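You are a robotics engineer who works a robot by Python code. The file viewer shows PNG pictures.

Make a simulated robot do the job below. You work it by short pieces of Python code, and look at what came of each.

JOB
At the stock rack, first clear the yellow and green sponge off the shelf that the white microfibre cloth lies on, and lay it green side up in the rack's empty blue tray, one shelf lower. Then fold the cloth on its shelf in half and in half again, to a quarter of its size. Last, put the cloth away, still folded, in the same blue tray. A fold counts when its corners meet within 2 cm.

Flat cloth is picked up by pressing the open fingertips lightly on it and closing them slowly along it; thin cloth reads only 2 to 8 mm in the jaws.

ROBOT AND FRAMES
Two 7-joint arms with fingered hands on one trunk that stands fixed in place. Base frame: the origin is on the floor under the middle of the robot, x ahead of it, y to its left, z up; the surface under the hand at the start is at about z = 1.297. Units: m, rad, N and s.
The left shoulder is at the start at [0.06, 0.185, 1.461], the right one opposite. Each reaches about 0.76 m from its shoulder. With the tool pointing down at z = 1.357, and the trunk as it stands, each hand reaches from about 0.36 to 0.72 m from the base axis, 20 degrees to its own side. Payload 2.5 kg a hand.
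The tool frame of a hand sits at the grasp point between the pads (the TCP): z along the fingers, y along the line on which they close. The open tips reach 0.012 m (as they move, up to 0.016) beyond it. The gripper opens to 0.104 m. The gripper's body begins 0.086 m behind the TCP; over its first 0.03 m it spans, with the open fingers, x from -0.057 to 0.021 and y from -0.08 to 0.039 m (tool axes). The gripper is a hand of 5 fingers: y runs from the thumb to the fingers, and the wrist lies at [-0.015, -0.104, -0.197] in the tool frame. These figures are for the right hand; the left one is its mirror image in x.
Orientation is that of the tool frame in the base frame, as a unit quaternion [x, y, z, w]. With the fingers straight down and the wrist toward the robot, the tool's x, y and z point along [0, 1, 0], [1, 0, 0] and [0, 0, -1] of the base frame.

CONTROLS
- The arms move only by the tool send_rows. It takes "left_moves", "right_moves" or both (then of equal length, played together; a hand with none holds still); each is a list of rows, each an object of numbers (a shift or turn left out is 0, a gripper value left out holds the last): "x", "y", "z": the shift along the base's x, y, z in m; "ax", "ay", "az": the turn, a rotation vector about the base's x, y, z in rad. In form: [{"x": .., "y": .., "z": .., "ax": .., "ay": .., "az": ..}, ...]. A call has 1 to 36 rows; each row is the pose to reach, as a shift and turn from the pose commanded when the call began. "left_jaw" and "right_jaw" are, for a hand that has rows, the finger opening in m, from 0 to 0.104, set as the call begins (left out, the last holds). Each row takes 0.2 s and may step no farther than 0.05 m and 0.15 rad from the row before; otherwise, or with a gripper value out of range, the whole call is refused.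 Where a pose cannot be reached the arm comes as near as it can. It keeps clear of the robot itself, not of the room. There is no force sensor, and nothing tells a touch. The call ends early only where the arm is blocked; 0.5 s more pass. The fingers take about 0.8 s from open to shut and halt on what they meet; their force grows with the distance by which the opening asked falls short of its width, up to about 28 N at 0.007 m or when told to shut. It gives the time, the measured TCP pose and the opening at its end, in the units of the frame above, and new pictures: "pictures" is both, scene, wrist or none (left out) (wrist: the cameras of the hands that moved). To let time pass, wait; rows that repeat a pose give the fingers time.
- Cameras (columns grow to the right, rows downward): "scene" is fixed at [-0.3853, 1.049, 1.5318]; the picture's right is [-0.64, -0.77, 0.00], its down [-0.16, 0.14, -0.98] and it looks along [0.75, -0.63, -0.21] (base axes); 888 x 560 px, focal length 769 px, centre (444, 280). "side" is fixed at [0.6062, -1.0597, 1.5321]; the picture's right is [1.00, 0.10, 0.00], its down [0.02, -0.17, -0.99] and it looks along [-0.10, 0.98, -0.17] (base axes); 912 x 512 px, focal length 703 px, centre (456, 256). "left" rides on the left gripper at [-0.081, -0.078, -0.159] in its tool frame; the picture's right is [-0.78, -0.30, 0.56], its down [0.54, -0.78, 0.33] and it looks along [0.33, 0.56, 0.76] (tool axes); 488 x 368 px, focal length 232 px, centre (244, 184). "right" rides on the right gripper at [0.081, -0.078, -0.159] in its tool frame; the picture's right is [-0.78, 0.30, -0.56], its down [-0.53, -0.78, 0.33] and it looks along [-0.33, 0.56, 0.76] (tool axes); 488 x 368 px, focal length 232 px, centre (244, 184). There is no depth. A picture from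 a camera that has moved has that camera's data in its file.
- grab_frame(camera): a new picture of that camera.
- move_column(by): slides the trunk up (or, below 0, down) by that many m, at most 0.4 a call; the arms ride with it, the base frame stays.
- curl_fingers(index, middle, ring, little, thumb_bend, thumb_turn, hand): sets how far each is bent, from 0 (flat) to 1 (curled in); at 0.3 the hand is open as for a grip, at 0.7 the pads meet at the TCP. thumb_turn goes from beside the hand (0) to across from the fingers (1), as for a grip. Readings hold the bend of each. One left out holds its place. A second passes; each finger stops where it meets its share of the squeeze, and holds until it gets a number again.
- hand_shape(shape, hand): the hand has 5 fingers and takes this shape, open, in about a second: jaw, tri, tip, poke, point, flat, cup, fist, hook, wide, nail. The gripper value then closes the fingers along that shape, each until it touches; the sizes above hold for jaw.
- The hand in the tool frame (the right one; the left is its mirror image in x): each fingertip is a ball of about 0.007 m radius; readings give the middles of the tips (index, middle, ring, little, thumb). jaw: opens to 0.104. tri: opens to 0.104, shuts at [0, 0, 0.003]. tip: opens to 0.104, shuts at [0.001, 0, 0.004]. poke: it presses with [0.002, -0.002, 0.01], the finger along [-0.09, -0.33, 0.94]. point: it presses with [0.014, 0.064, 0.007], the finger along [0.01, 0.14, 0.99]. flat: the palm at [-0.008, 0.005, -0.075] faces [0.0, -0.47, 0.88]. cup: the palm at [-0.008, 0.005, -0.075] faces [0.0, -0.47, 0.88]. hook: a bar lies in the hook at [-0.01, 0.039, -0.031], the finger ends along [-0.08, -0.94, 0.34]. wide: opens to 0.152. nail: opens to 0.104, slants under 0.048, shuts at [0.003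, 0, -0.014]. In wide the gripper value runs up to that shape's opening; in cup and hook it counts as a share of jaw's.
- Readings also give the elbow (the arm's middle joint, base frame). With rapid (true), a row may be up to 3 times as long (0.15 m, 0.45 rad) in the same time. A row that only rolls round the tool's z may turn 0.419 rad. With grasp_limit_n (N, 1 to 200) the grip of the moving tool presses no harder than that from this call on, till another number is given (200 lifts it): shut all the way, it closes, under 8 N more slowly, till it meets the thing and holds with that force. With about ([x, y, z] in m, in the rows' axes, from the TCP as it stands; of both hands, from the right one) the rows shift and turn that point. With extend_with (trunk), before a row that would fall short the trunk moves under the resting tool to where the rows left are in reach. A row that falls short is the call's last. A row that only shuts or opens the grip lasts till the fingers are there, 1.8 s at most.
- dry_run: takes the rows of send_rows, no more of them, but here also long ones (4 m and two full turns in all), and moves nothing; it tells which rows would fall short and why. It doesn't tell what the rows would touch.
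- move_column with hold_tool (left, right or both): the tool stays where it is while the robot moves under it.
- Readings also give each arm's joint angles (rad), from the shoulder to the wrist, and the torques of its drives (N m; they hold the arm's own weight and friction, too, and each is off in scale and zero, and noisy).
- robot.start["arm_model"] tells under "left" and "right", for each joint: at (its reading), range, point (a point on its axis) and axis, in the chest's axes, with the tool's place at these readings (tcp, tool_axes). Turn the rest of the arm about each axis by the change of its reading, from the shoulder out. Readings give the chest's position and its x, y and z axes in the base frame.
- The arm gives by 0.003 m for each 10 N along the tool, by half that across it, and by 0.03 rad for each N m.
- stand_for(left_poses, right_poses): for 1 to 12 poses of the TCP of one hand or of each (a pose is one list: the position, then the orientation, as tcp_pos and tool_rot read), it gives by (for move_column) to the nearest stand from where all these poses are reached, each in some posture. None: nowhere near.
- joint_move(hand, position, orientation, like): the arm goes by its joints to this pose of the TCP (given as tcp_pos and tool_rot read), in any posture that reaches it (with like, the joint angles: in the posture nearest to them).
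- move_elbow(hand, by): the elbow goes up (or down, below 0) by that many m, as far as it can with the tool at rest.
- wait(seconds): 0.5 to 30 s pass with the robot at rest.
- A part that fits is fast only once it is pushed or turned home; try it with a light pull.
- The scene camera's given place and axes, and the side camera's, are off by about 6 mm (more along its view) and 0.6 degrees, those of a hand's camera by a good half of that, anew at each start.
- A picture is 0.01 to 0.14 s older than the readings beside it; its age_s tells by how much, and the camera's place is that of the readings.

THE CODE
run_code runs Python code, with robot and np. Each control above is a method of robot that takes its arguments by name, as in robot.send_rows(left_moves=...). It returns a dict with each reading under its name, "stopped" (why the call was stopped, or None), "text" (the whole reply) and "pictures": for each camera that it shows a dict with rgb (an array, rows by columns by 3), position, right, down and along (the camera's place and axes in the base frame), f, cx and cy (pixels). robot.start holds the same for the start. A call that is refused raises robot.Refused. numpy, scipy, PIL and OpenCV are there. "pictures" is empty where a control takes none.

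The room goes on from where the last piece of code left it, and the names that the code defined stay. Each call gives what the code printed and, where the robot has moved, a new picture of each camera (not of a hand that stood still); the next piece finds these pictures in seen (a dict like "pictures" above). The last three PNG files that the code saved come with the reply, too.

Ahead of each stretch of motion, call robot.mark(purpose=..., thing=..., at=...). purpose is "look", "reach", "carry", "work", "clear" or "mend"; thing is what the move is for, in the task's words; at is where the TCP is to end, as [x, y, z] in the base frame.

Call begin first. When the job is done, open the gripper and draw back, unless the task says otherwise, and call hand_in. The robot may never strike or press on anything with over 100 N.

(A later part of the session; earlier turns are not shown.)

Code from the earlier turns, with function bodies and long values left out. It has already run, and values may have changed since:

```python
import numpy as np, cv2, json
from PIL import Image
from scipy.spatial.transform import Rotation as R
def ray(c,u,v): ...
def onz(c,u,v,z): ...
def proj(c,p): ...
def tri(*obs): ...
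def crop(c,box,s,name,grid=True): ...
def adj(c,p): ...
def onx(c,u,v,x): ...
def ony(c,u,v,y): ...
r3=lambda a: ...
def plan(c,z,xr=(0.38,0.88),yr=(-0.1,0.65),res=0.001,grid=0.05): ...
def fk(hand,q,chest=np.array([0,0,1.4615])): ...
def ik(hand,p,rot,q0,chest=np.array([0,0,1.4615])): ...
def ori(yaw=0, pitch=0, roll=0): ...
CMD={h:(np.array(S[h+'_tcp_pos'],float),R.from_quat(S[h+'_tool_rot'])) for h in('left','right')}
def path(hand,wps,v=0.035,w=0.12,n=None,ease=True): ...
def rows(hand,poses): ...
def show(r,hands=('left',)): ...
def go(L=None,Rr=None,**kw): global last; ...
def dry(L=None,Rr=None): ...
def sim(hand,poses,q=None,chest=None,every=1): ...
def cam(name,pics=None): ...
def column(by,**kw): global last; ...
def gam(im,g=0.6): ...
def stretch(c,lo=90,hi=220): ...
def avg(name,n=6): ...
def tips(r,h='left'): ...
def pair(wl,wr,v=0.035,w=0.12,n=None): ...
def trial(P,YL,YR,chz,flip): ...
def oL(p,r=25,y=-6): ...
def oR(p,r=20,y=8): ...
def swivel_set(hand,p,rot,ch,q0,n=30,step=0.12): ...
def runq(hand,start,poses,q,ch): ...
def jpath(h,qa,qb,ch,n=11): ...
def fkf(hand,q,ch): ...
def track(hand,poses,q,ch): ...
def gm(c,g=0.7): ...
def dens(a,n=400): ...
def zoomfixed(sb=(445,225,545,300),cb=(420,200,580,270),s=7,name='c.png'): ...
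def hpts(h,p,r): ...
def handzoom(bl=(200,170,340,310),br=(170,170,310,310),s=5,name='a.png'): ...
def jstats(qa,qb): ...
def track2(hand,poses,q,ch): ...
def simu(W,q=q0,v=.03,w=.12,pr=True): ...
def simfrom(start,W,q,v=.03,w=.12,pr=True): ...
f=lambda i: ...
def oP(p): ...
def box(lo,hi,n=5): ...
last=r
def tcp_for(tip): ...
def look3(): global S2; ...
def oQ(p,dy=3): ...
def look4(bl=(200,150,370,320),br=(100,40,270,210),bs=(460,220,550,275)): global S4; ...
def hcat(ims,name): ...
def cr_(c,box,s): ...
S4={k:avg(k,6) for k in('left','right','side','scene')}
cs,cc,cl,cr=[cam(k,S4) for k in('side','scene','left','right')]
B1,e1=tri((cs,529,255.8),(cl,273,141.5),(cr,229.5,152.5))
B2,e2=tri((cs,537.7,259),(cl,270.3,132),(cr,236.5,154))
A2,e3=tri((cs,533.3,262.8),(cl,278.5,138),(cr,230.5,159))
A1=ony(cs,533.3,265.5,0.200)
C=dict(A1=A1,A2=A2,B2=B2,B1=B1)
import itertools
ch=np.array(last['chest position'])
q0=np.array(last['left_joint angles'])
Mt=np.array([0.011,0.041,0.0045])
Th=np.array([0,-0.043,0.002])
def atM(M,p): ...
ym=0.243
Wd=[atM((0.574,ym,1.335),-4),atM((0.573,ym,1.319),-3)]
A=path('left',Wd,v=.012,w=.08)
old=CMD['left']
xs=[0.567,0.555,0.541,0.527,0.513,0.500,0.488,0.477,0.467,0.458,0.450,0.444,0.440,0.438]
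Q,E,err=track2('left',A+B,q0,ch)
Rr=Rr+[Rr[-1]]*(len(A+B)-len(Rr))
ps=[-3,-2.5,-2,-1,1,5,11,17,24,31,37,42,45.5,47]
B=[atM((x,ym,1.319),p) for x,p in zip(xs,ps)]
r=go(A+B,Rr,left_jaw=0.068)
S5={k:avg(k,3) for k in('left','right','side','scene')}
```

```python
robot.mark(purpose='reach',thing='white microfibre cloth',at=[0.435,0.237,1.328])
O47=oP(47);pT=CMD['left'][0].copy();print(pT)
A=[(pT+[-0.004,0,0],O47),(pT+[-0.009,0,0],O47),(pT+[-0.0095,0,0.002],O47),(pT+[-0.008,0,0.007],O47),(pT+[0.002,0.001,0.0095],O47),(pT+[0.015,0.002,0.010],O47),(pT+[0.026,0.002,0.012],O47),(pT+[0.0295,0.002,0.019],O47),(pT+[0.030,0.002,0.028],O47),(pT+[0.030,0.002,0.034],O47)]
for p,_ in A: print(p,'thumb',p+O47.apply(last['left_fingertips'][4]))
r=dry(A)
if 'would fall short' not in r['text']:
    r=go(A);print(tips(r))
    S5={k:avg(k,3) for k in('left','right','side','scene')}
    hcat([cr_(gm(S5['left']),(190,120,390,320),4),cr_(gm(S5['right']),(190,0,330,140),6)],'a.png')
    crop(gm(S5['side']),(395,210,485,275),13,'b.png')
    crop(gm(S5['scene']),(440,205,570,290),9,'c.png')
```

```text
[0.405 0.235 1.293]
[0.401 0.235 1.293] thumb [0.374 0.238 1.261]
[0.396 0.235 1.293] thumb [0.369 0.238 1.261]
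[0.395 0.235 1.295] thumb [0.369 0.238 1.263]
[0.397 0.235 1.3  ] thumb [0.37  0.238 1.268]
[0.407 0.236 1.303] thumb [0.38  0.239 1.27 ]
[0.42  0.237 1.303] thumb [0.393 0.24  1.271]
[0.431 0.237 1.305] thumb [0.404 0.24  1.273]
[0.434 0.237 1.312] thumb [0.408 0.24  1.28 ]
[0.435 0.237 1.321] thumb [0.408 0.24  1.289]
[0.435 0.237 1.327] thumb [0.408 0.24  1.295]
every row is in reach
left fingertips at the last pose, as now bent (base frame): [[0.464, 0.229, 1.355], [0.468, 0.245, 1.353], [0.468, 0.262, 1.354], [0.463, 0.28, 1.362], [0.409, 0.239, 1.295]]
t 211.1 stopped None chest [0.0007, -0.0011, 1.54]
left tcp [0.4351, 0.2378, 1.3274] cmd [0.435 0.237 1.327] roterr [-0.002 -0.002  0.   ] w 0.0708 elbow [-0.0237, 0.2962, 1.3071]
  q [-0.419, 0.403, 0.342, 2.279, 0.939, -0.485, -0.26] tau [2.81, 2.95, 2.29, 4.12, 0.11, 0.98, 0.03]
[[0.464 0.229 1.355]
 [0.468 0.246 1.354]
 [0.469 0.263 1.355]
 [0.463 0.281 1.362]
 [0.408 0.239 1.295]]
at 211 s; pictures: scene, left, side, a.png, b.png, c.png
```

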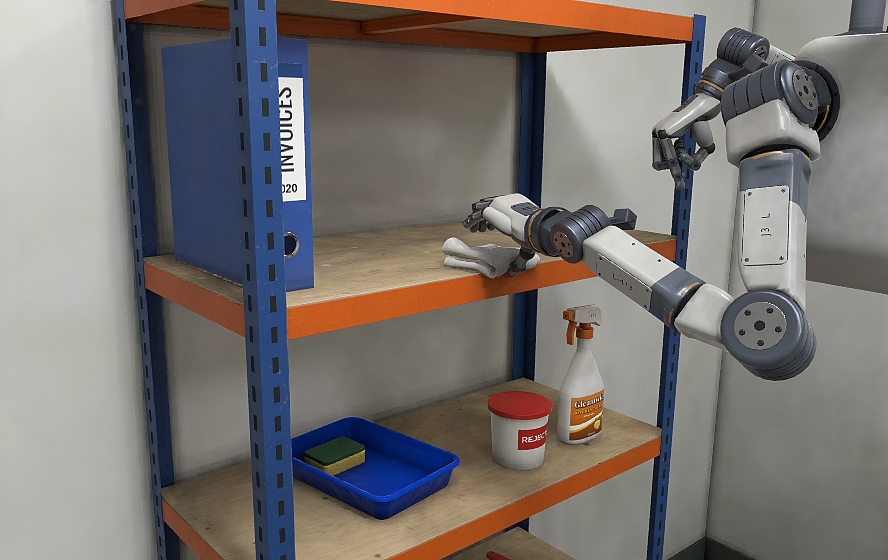

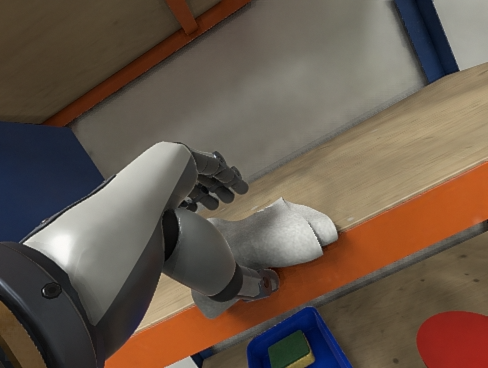

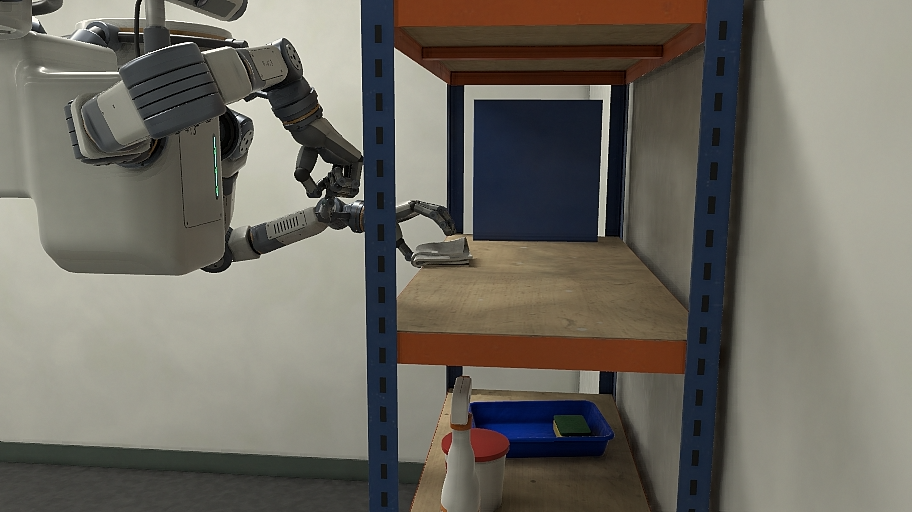

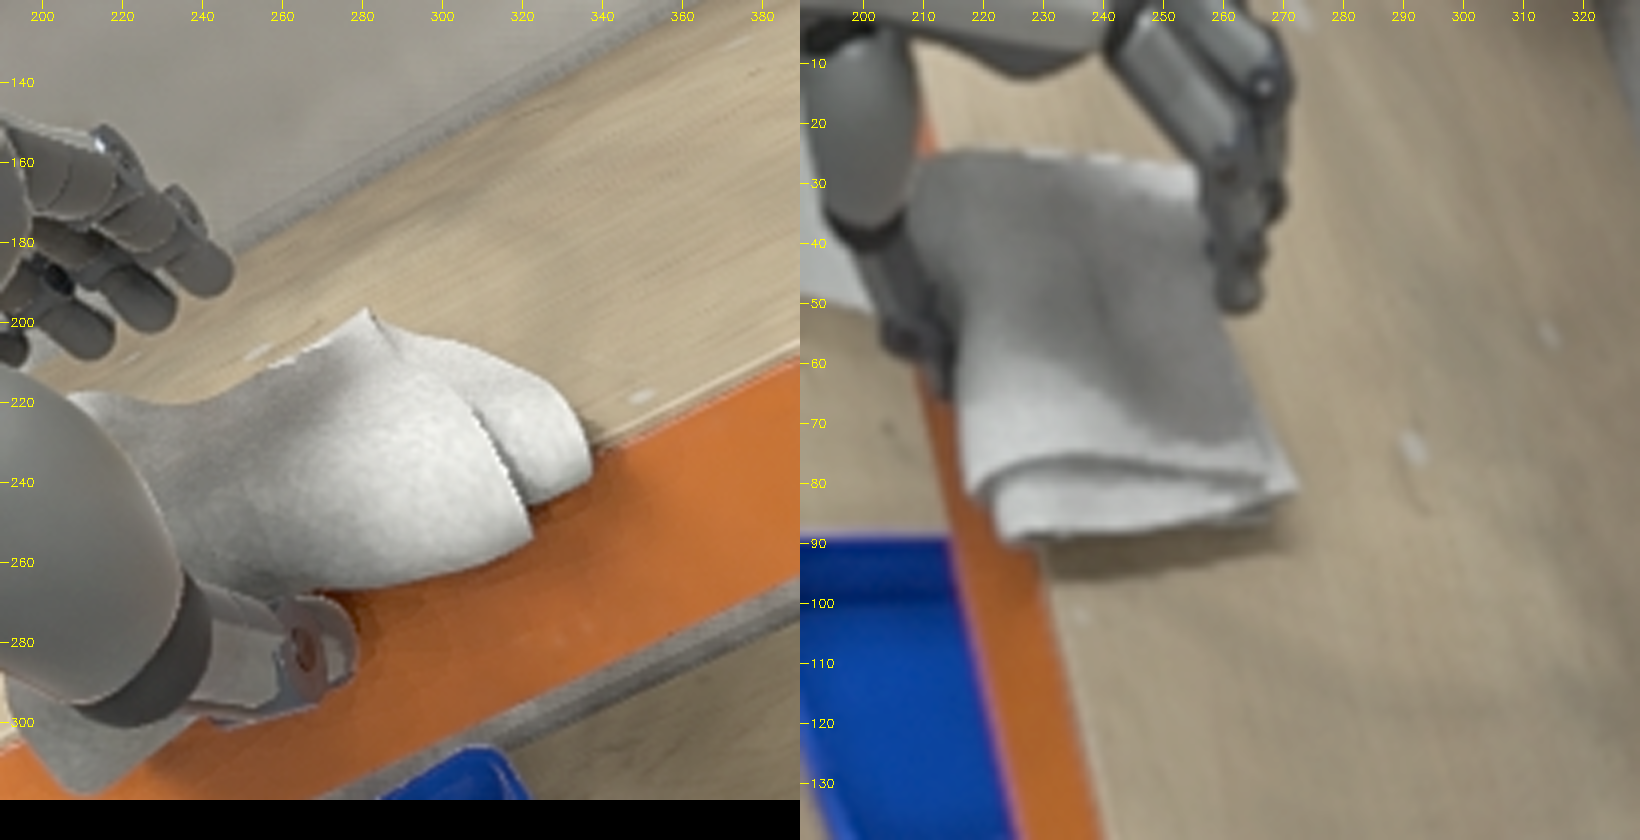

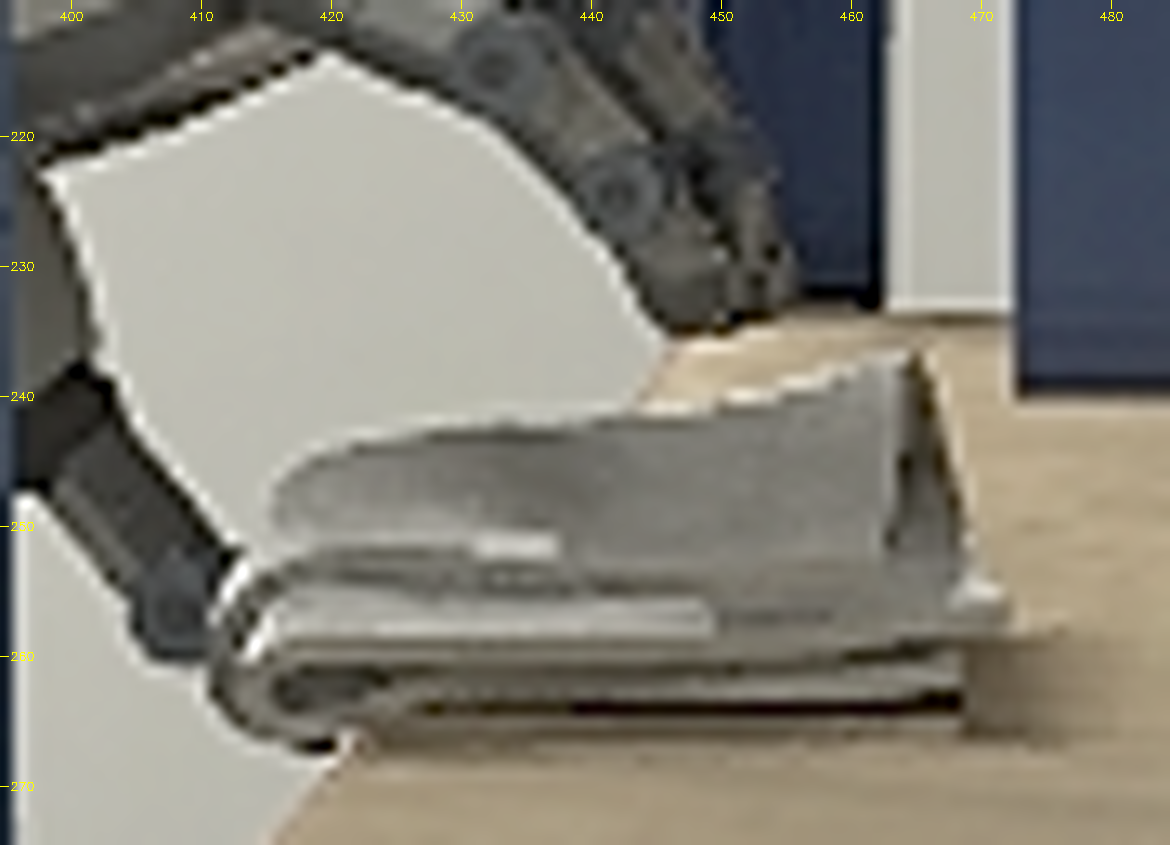

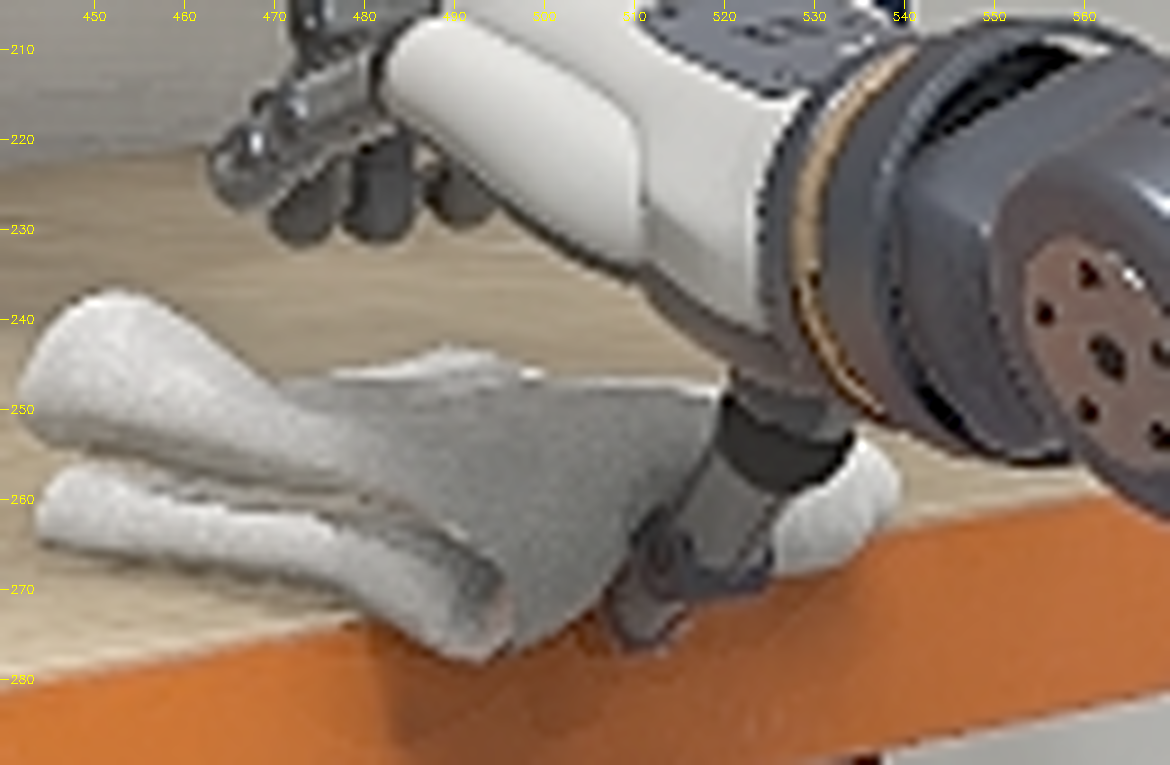

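```python
robot.mark(purpose='reach',thing='white microfibre cloth',at=[0.435,0.237,1.327])
r=go([CMD['left']],left_jaw=0.0,grasp_limit_n=14)
if r['left_width']>0.012:
    r=robot.wait(seconds=0.5);last=r;show(r)
print(tips(r),r['left_bend'])
S5={k:avg(k,3) for k in('left','right','side','scene')}
hcat([cr_(gm(S5['left']),(190,120,390,320),4),cr_(gm(S5['right']),(190,0,330,140),6)],'a.png')
crop(gm(S5['side']),(395,210,485,275),13,'b.png')
crop(gm(S5['scene']),(430,205,560,290),9,'c.png')
```

```text
t 213.7 stopped None chest [0.0007, -0.001, 1.54]
left tcp [0.4351, 0.2377, 1.327] cmd [0.435 0.237 1.327] roterr [-0.002 -0.002  0.   ] w 0.0135 elbow [-0.0237, 0.2962, 1.3071]
  q [-0.419, 0.403, 0.34, 2.279, 0.939, -0.483, -0.262] tau [2.5, 3.33, 2.18, 4.12, 0.14, 0.95, 0.0]
t 214.4 stopped None chest [0.0011, -0.0011, 1.54]
left tcp [0.4354, 0.2377, 1.327] cmd [0.435 0.237 1.327] roterr [-0.002 -0.002  0.   ] w 0.0018 elbow [-0.0237, 0.2962, 1.3071]
  q [-0.419, 0.403, 0.34, 2.279, 0.939, -0.483, -0.262] tau [2.71, 3.1, 2.04, 3.88, 0.18, 1.04, -0.03]
[[0.436 0.231 1.325]
 [0.441 0.247 1.323]
 [0.441 0.264 1.323]
 [0.436 0.281 1.332]
 [0.42  0.237 1.307]] [0.71, 0.72, 0.72, 0.72, 0.58, 1.0]
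at 214 s; pictures: scene, left, side, a.png, b.png, c.png
```

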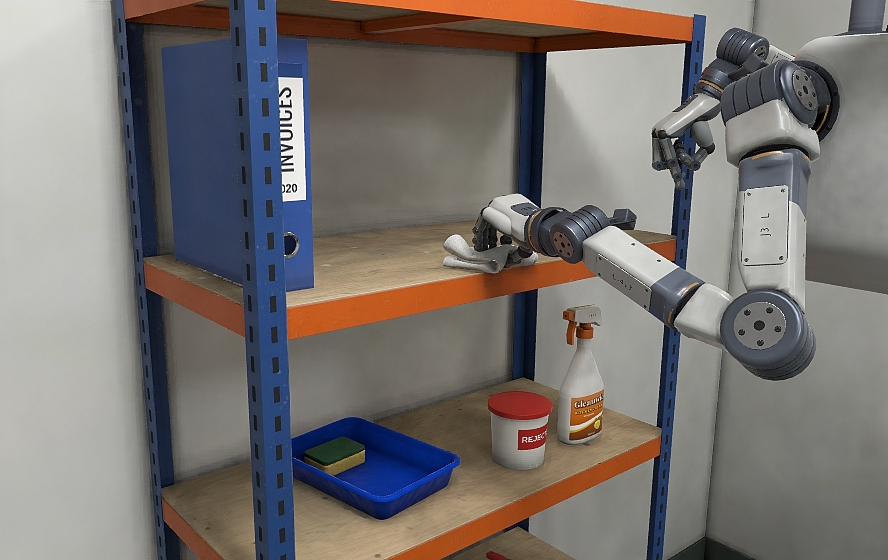

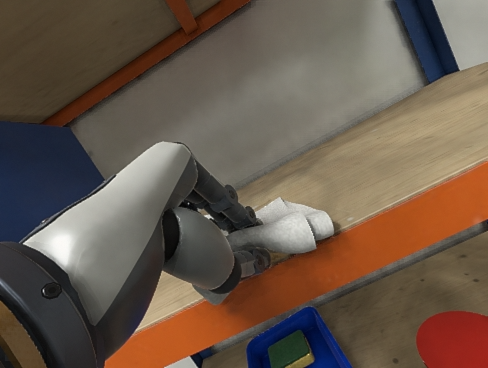

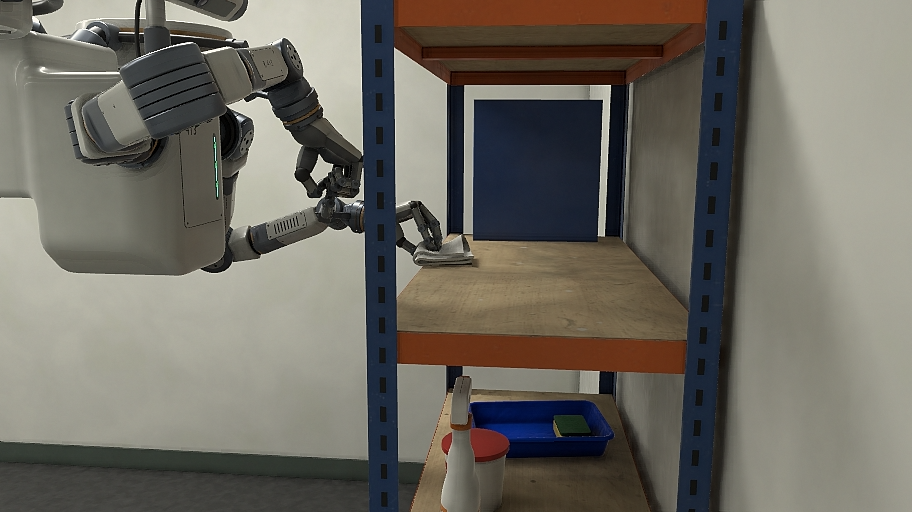

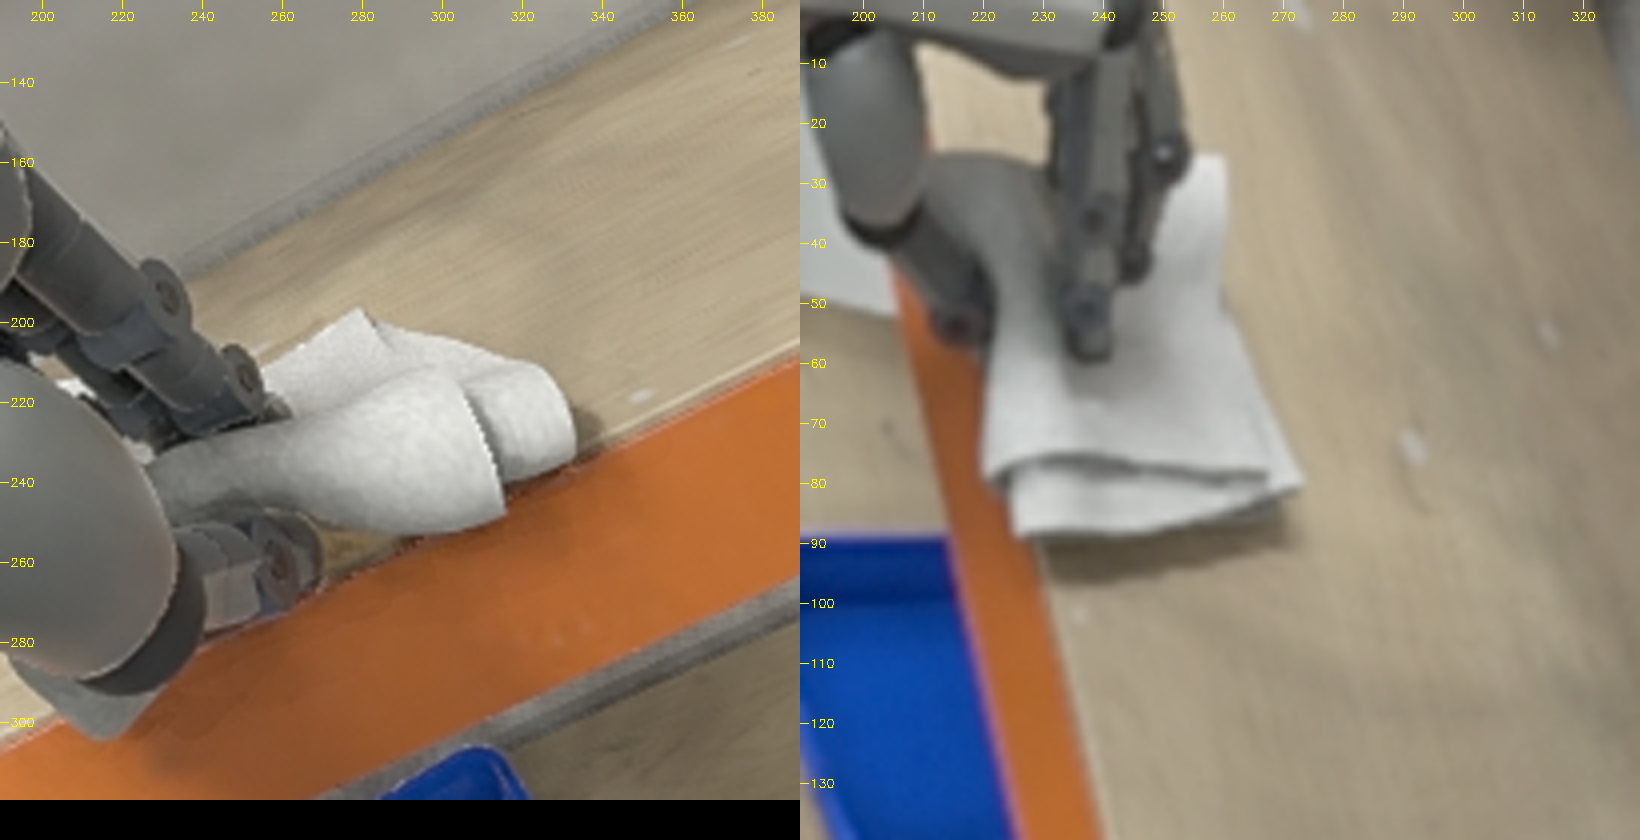

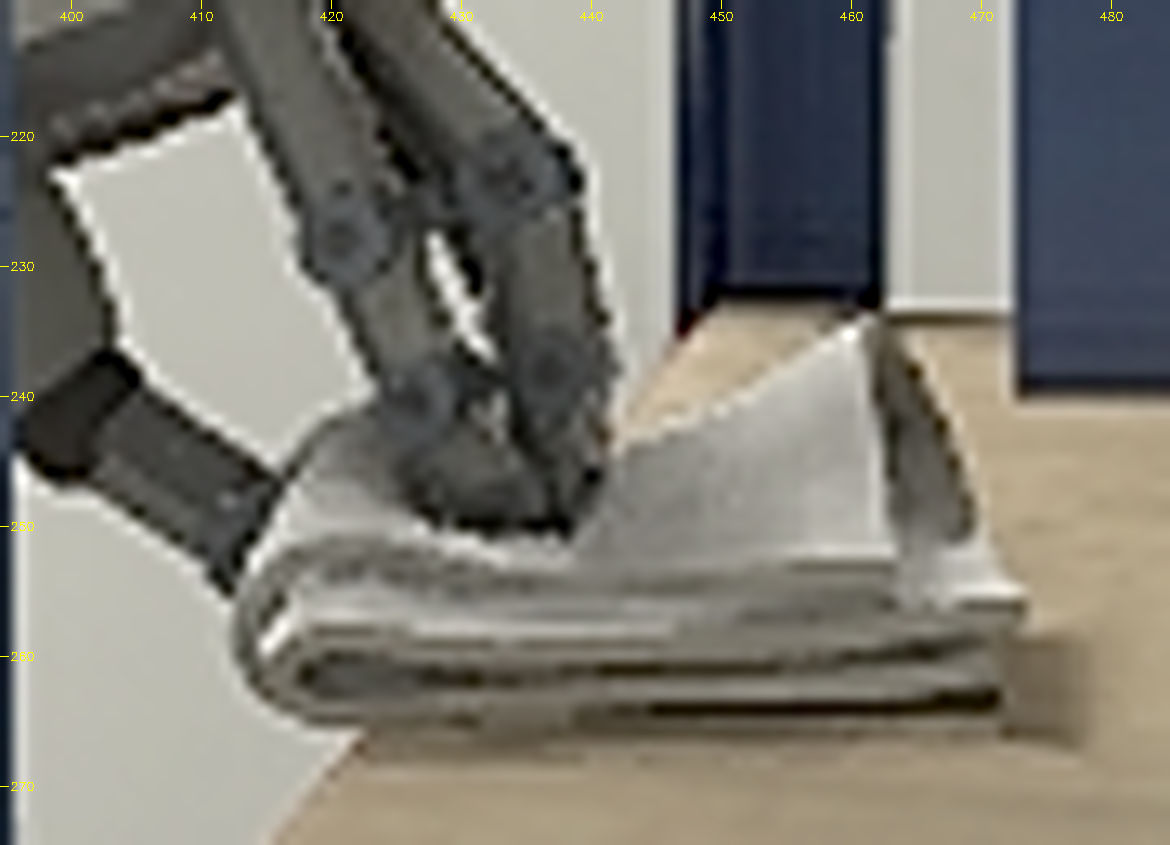

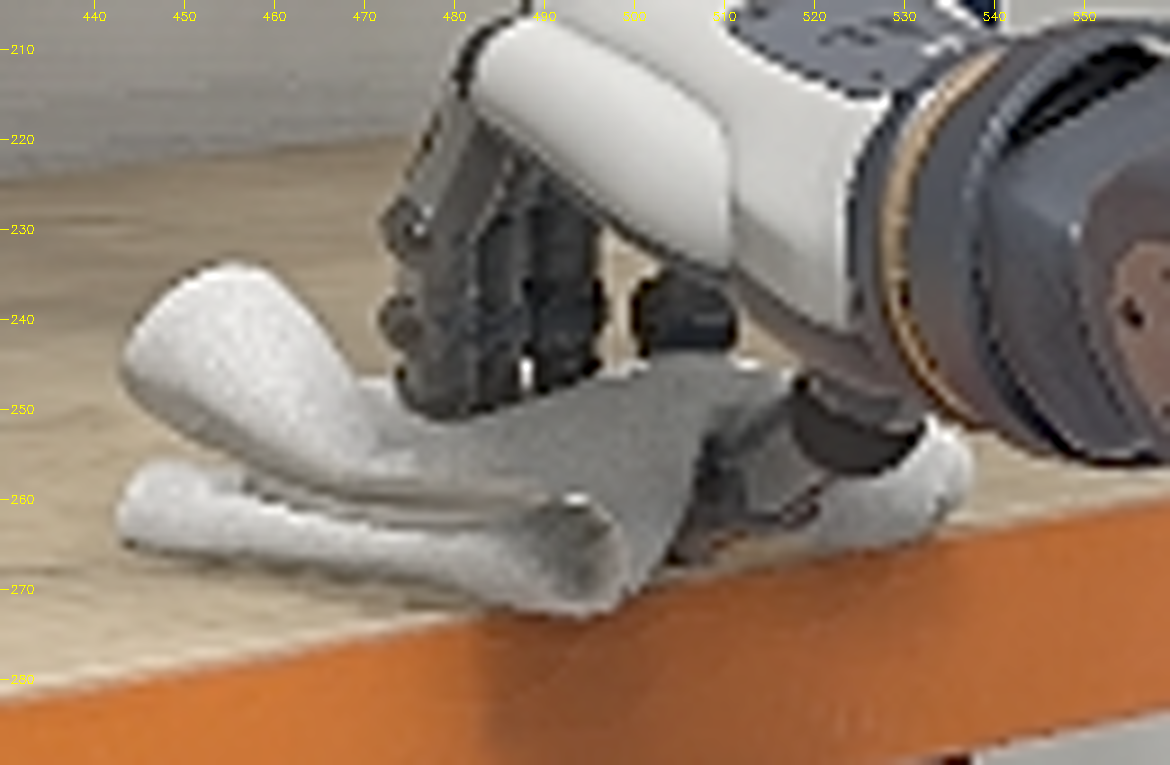

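```python
ch=np.array(last['chest position']);q0=np.array(last['left_joint angles'])
def oQ(p,dy=0): return R.from_euler('z',dy,degrees=True)*oP(p)
def rep(L,Q,E,err,c):
    for l,a,b,e in zip(L,Q,E,err):
        wr=fkf('left',a,c)[2][5]
        print(l[0],a,'el',b,'wr',wr,'%.4f'%e,'ws %.3f'%np.linalg.norm(wr-[0.06,0.185,c[2]]))
W=[((0.432,0.239,1.345),oQ(47)),((0.405,0.265,1.355),oQ(46)),((0.365,0.305,1.345),oQ(44)),((0.33,0.325,1.335),oQ(42))]
L1=path('left',W,v=.016)
Q1,E1,e1=track2('left',L1,q0,ch);rep(L1,Q1,E1,e1,ch)
dz=-0.275;c2=ch+[0,0,dz]
old=CMD['left'];CMD['left']=(L1[-1][0]+[0,0,dz],L1[-1][1])
W2=[((0.45,0.33,1.062),oQ(42,3)),((0.56,0.338,1.06),oQ(40,7)),((0.615,0.345,1.025),oQ(35,8))]
L2=path('left',W2,v=.03)
Q2,E2,e2=track2('left',L2,Q1[-1],c2);print();rep(L2,Q2,E2,e2,c2)
CMD['left']=L2[-1]
L3=path('left',[((0.612,0.345,0.985),oQ(28,8)),((0.595,0.342,0.95),oQ(22,8)),((0.58,0.34,0.93),oQ(18,8))],v=.02)
Q3,E3,e3=track2('left',L3,Q2[-1],c2);print();rep(L3,Q3,E3,e3,c2)
CMD['left']=old
```

```text
[0.434 0.238 1.335] [-0.414  0.402  0.361  2.302  0.93  -0.516 -0.238] el [-0.021  0.296  1.308] wr [0.227 0.301 1.39 ] 0.0000 ws 0.253
[0.432 0.239 1.346] [-0.41   0.406  0.39   2.331  0.927 -0.554 -0.209] el [-0.02   0.298  1.308] wr [0.224 0.303 1.4  ] 0.0000 ws 0.246
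[0.423 0.247 1.351] [-0.451  0.433  0.443  2.354  0.976 -0.558 -0.203] el [-0.028  0.305  1.315] wr [0.216 0.311 1.407] 0.0000 ws 0.241
[0.41  0.26  1.355] [-0.528  0.472  0.516  2.367  1.072 -0.532 -0.228] el [-0.043  0.315  1.327] wr [0.204 0.323 1.412] 0.0000 ws 0.237
[0.4   0.271 1.355] [-0.604  0.502  0.578  2.369  1.173 -0.5   -0.274] el [-0.057  0.323  1.34 ] wr [0.193 0.334 1.413] 0.0000 ws 0.237
[0.389 0.282 1.353] [-0.679  0.526  0.635  2.36   1.291 -0.466 -0.347] el [-0.069  0.33   1.353] wr [0.184 0.345 1.413] 0.0000 ws 0.239
[0.379 0.293 1.349] [-0.748  0.535  0.688  2.345  1.429 -0.446 -0.451] el [-0.081  0.332  1.364] wr [0.174 0.356 1.412] 0.0001 ws 0.242
[0.368 0.302 1.346] [-0.794  0.517  0.738  2.33   1.563 -0.46  -0.57 ] el [-0.091  0.329  1.37 ] wr [0.164 0.366 1.41 ] 0.0001 ws 0.246
[0.357 0.311 1.343] [-0.823  0.484  0.788  2.319  1.664 -0.5   -0.663] el [-0.1    0.322  1.372] wr [0.153 0.375 1.409] 0.0000 ws 0.248
[0.344 0.318 1.339] [-0.846  0.443  0.835  2.31   1.745 -0.551 -0.741] el [-0.108  0.313  1.372] wr [0.141 0.382 1.408] 0.0002 ws 0.250
[0.335 0.323 1.336] [-0.861  0.414  0.865  2.303  1.792 -0.588 -0.788] el [-0.113  0.307  1.373] wr [0.132 0.387 1.408] 0.0000 ws 0.252
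[0.33  0.325 1.335] [-0.868  0.399  0.88   2.3    1.814 -0.607 -0.81 ] el [-0.116  0.303  1.373] wr [0.128 0.389 1.407] 0.0001 ws 0.253

[0.343 0.325 1.06 ] [-0.849  0.452  0.845  2.288  1.758 -0.561 -0.747] el [-0.108  0.315  1.099] wr [0.141 0.388 1.132] 0.0000 ws 0.255
[0.367 0.326 1.061] [-0.806  0.551  0.777  2.258  1.642 -0.483 -0.615] el [-0.09   0.337  1.1  ] wr [0.164 0.387 1.133] 0.0001 ws 0.263
[0.396 0.327 1.062] [-0.729  0.653  0.692  2.211  1.479 -0.422 -0.435] el [-0.065  0.358  1.101] wr [0.192 0.385 1.134] 0.0001 ws 0.274
[0.424 0.329 1.062] [-0.606  0.715  0.598  2.151  1.314 -0.418 -0.275] el [-0.037  0.369  1.094] wr [0.22  0.384 1.134] 0.0000 ws 0.287
[0.453 0.33  1.062] [-0.457  0.743  0.499  2.081  1.186 -0.443 -0.168] el [-0.008  0.374  1.085] wr [0.248 0.383 1.134] 0.0000 ws 0.303
[0.482 0.332 1.062] [-0.294  0.751  0.398  2.004  1.072 -0.488 -0.085] el [0.023 0.374 1.076] wr [0.277 0.381 1.136] 0.0000 ws 0.319
[0.511 0.334 1.061] [-0.135  0.747  0.298  1.913  0.991 -0.523 -0.039] el [0.054 0.372 1.07 ] wr [0.306 0.379 1.137] 0.0000 ws 0.338
[0.54  0.336 1.061] [ 0.014  0.734  0.206  1.814  0.933 -0.547 -0.019] el [0.083 0.368 1.067] wr [0.334 0.378 1.138] 0.0000 ws 0.358
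[0.566 0.339 1.059] [ 0.151  0.717  0.125  1.709  0.895 -0.569 -0.015] el [0.111 0.363 1.068] wr [0.361 0.377 1.14 ] 0.0002 ws 0.379
[0.591 0.342 1.046] [ 0.276  0.7    0.039  1.571  0.898 -0.575 -0.046] el [0.136 0.358 1.072] wr [0.389 0.379 1.135] 0.0001 ws 0.403
[0.607 0.344 1.032] [ 0.356  0.681 -0.019  1.459  0.916 -0.561 -0.09 ] el [0.153 0.354 1.075] wr [0.407 0.381 1.126] 0.0000 ws 0.422
[0.615 0.345 1.025] [ 0.395  0.67  -0.046  1.4    0.929 -0.553 -0.116] el [0.161 0.351 1.077] wr [0.416 0.381 1.121] 0.0000 ws 0.432

[0.615 0.345 1.017] [ 0.402  0.668 -0.056  1.381  0.931 -0.562 -0.118] el [0.163 0.35  1.077] wr [0.418 0.382 1.118] 0.0001 ws 0.435
[0.614 0.345 1.003] [ 0.415  0.663 -0.073  1.345  0.934 -0.58  -0.121] el [0.166 0.349 1.077] wr [0.422 0.382 1.112] 0.0000 ws 0.440
[0.612 0.345 0.987] [ 0.431  0.657 -0.092  1.305  0.937 -0.603 -0.124] el [0.169 0.347 1.078] wr [0.426 0.383 1.105] 0.0000 ws 0.446
[0.608 0.344 0.972] [ 0.432  0.653 -0.104  1.28   0.936 -0.622 -0.121] el [0.169 0.346 1.077] wr [0.427 0.383 1.097] 0.0000 ws 0.449
[0.6   0.343 0.957] [ 0.415  0.653 -0.108  1.279  0.927 -0.644 -0.104] el [0.166 0.346 1.076] wr [0.424 0.383 1.09 ] 0.0000 ws 0.450
[0.591 0.341 0.944] [ 0.399  0.655 -0.113  1.278  0.92  -0.668 -0.087] el [0.163 0.346 1.074] wr [0.421 0.382 1.084] 0.0000 ws 0.450
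[0.584 0.34  0.934] [ 0.386  0.657 -0.115  1.283  0.915 -0.687 -0.073] el [0.16  0.347 1.073] wr [0.419 0.382 1.08 ] 0.0001 ws 0.449
[0.58 0.34 0.93] [ 0.379  0.659 -0.116  1.285  0.913 -0.696 -0.066] el [0.159 0.347 1.073] wr [0.417 0.382 1.078] 0.0000 ws 0.449
at 214 s; pictures: none, as the robot has not moved
```

```python
CMD['left']=old
r=dry(L1)
if 'would fall short' not in r['text']:
    robot.mark(purpose='carry',thing='white microfibre cloth',at=[0.58,0.34,0.93])
    r=go(L1);print(tips(r),r['left_bend'])
    S5={k:avg(k,3) for k in('left','right','side','scene')}
    hcat([cr_(gm(S5['left']),(170,140,400,368),4)],'a.png')
    crop(gm(S5['side']),(330,210,450,310),9,'b.png')
    crop(gm(S5['scene']),(430,205,590,340),7,'c.png')
```

```text
every row is in reach
left fingertips at the last pose, as now bent (base frame): [[0.33, 0.319, 1.333], [0.335, 0.335, 1.331], [0.336, 0.351, 1.331], [0.331, 0.368, 1.339], [0.313, 0.324, 1.316]]
t 217.2 stopped None chest [0.0006, -0.001, 1.5396]
left tcp [0.3306, 0.3248, 1.3338] cmd [0.33  0.325 1.335] roterr [0.001 0.003 0.002] w 0.0012 elbow [-0.1142, 0.3011, 1.3685]
  q [-0.857, 0.393, 0.881, 2.307, 1.785, -0.616, -0.785] tau [-0.41, 3.92, 2.94, 3.03, 0.43, 0.58, 0.07]
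[[0.331 0.319 1.333]
 [0.335 0.334 1.329]
 [0.336 0.351 1.329]
 [0.332 0.368 1.339]
 [0.315 0.324 1.315]] [0.71, 0.71, 0.72, 0.72, 0.59, 1.0]
at 218 s; pictures: scene, left, side, a.png, b.png, c.png
```

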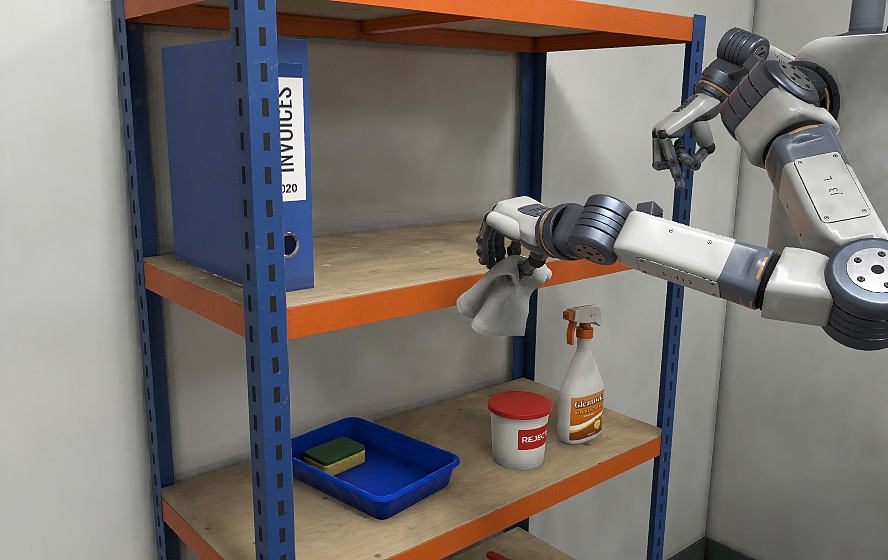

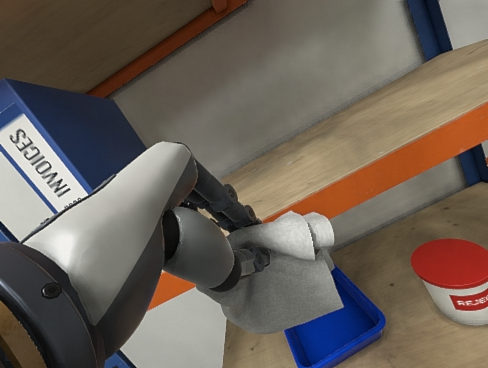

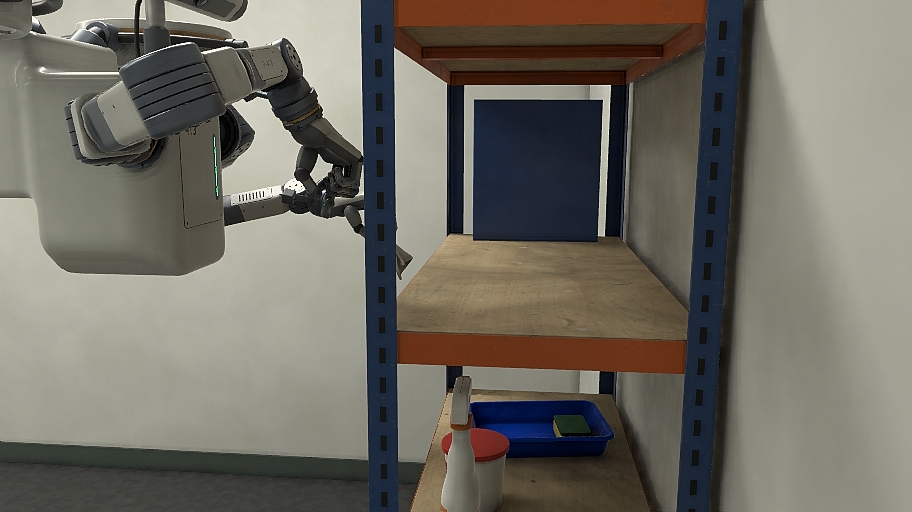

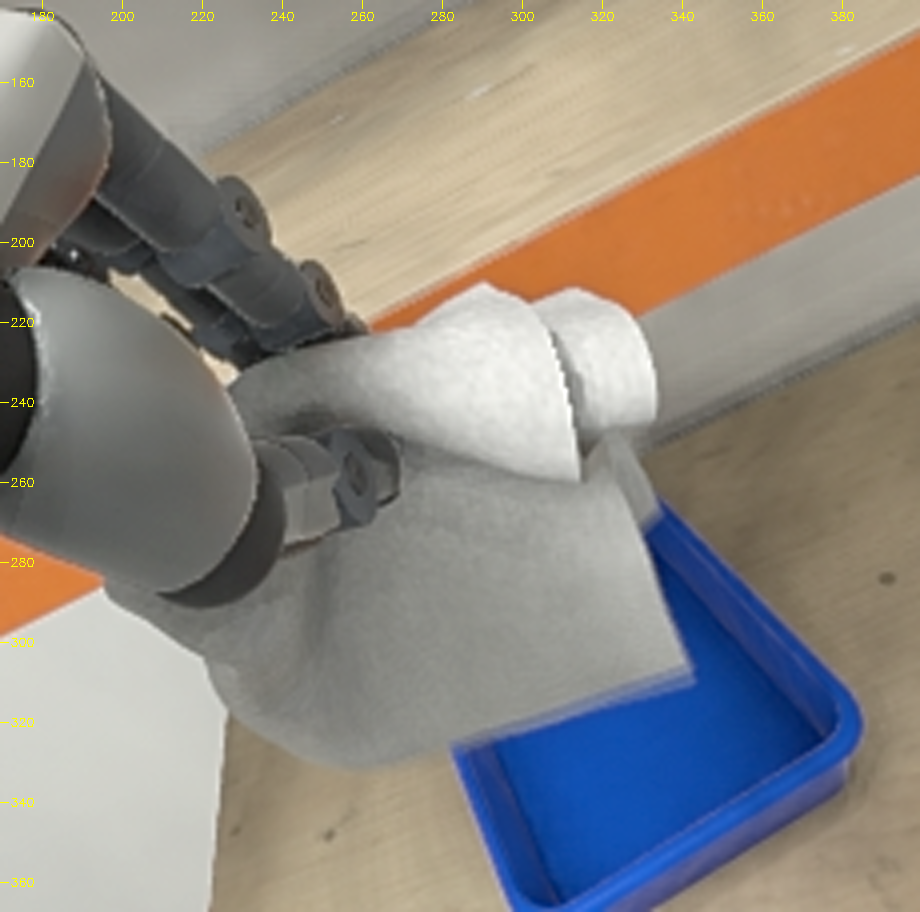

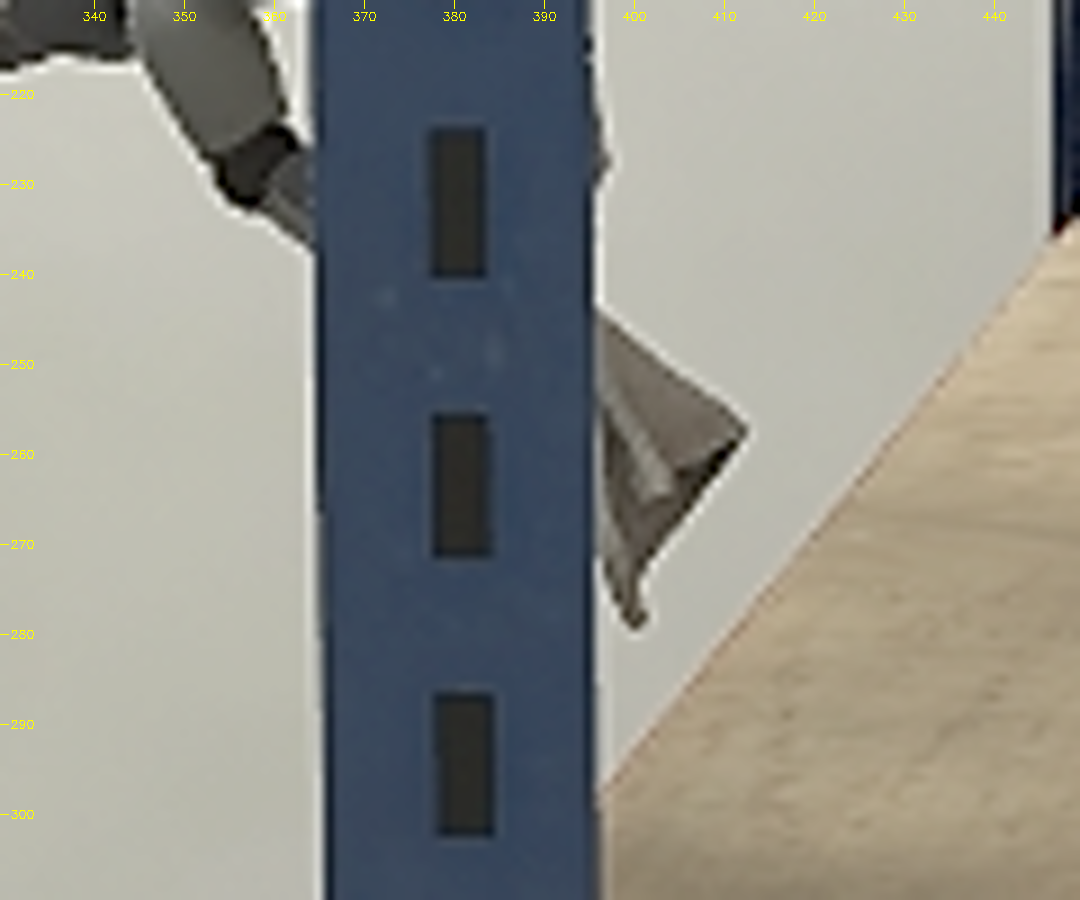

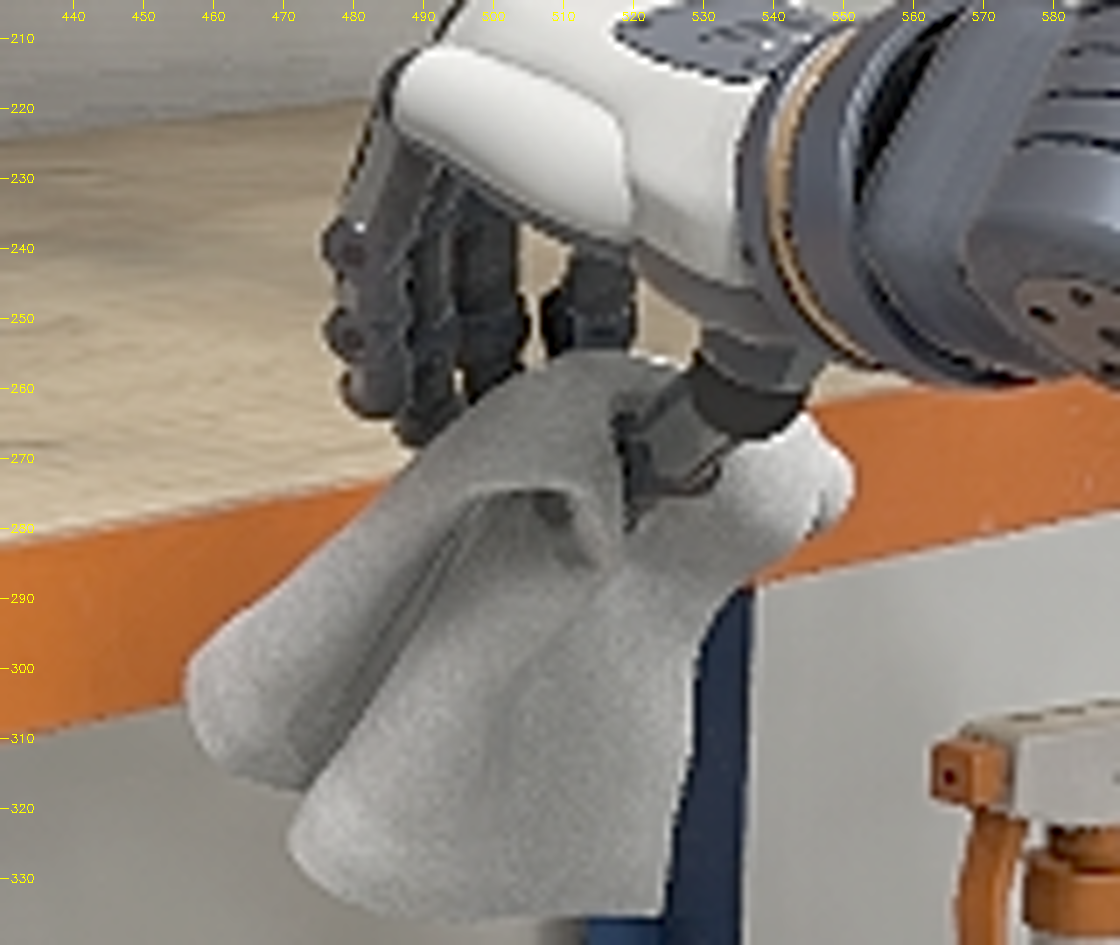

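```python
S5={k:avg(k,4) for k in('left','right','side','scene')}
cs,cc,cl,cr=[cam(k,S5) for k in('side','scene','left','right')]
print('A1',tri((cl,342,309),(cc,524,335)))
print('B tube',tri((cs,412.5,257.5),(cc,457,299)))
print('low',ony(cs,400,279,0.28))
hcat([cr_(gm(S5['left']),(170,180,370,368),4),cr_(gm(S5['right']),(110,0,270,130),6)],'a.png')
crop(gm(S5['scene']),(440,235,570,345),8,'c.png')
```

```text
A1 (array([0.331, 0.29 , 1.221]), [0.0006, 0.0006])
B tube (array([0.379, 0.374, 1.278]), [0.0, 0.0])
low [0.369 0.28  1.251]
at 218 s; pictures: a.png, c.png
```

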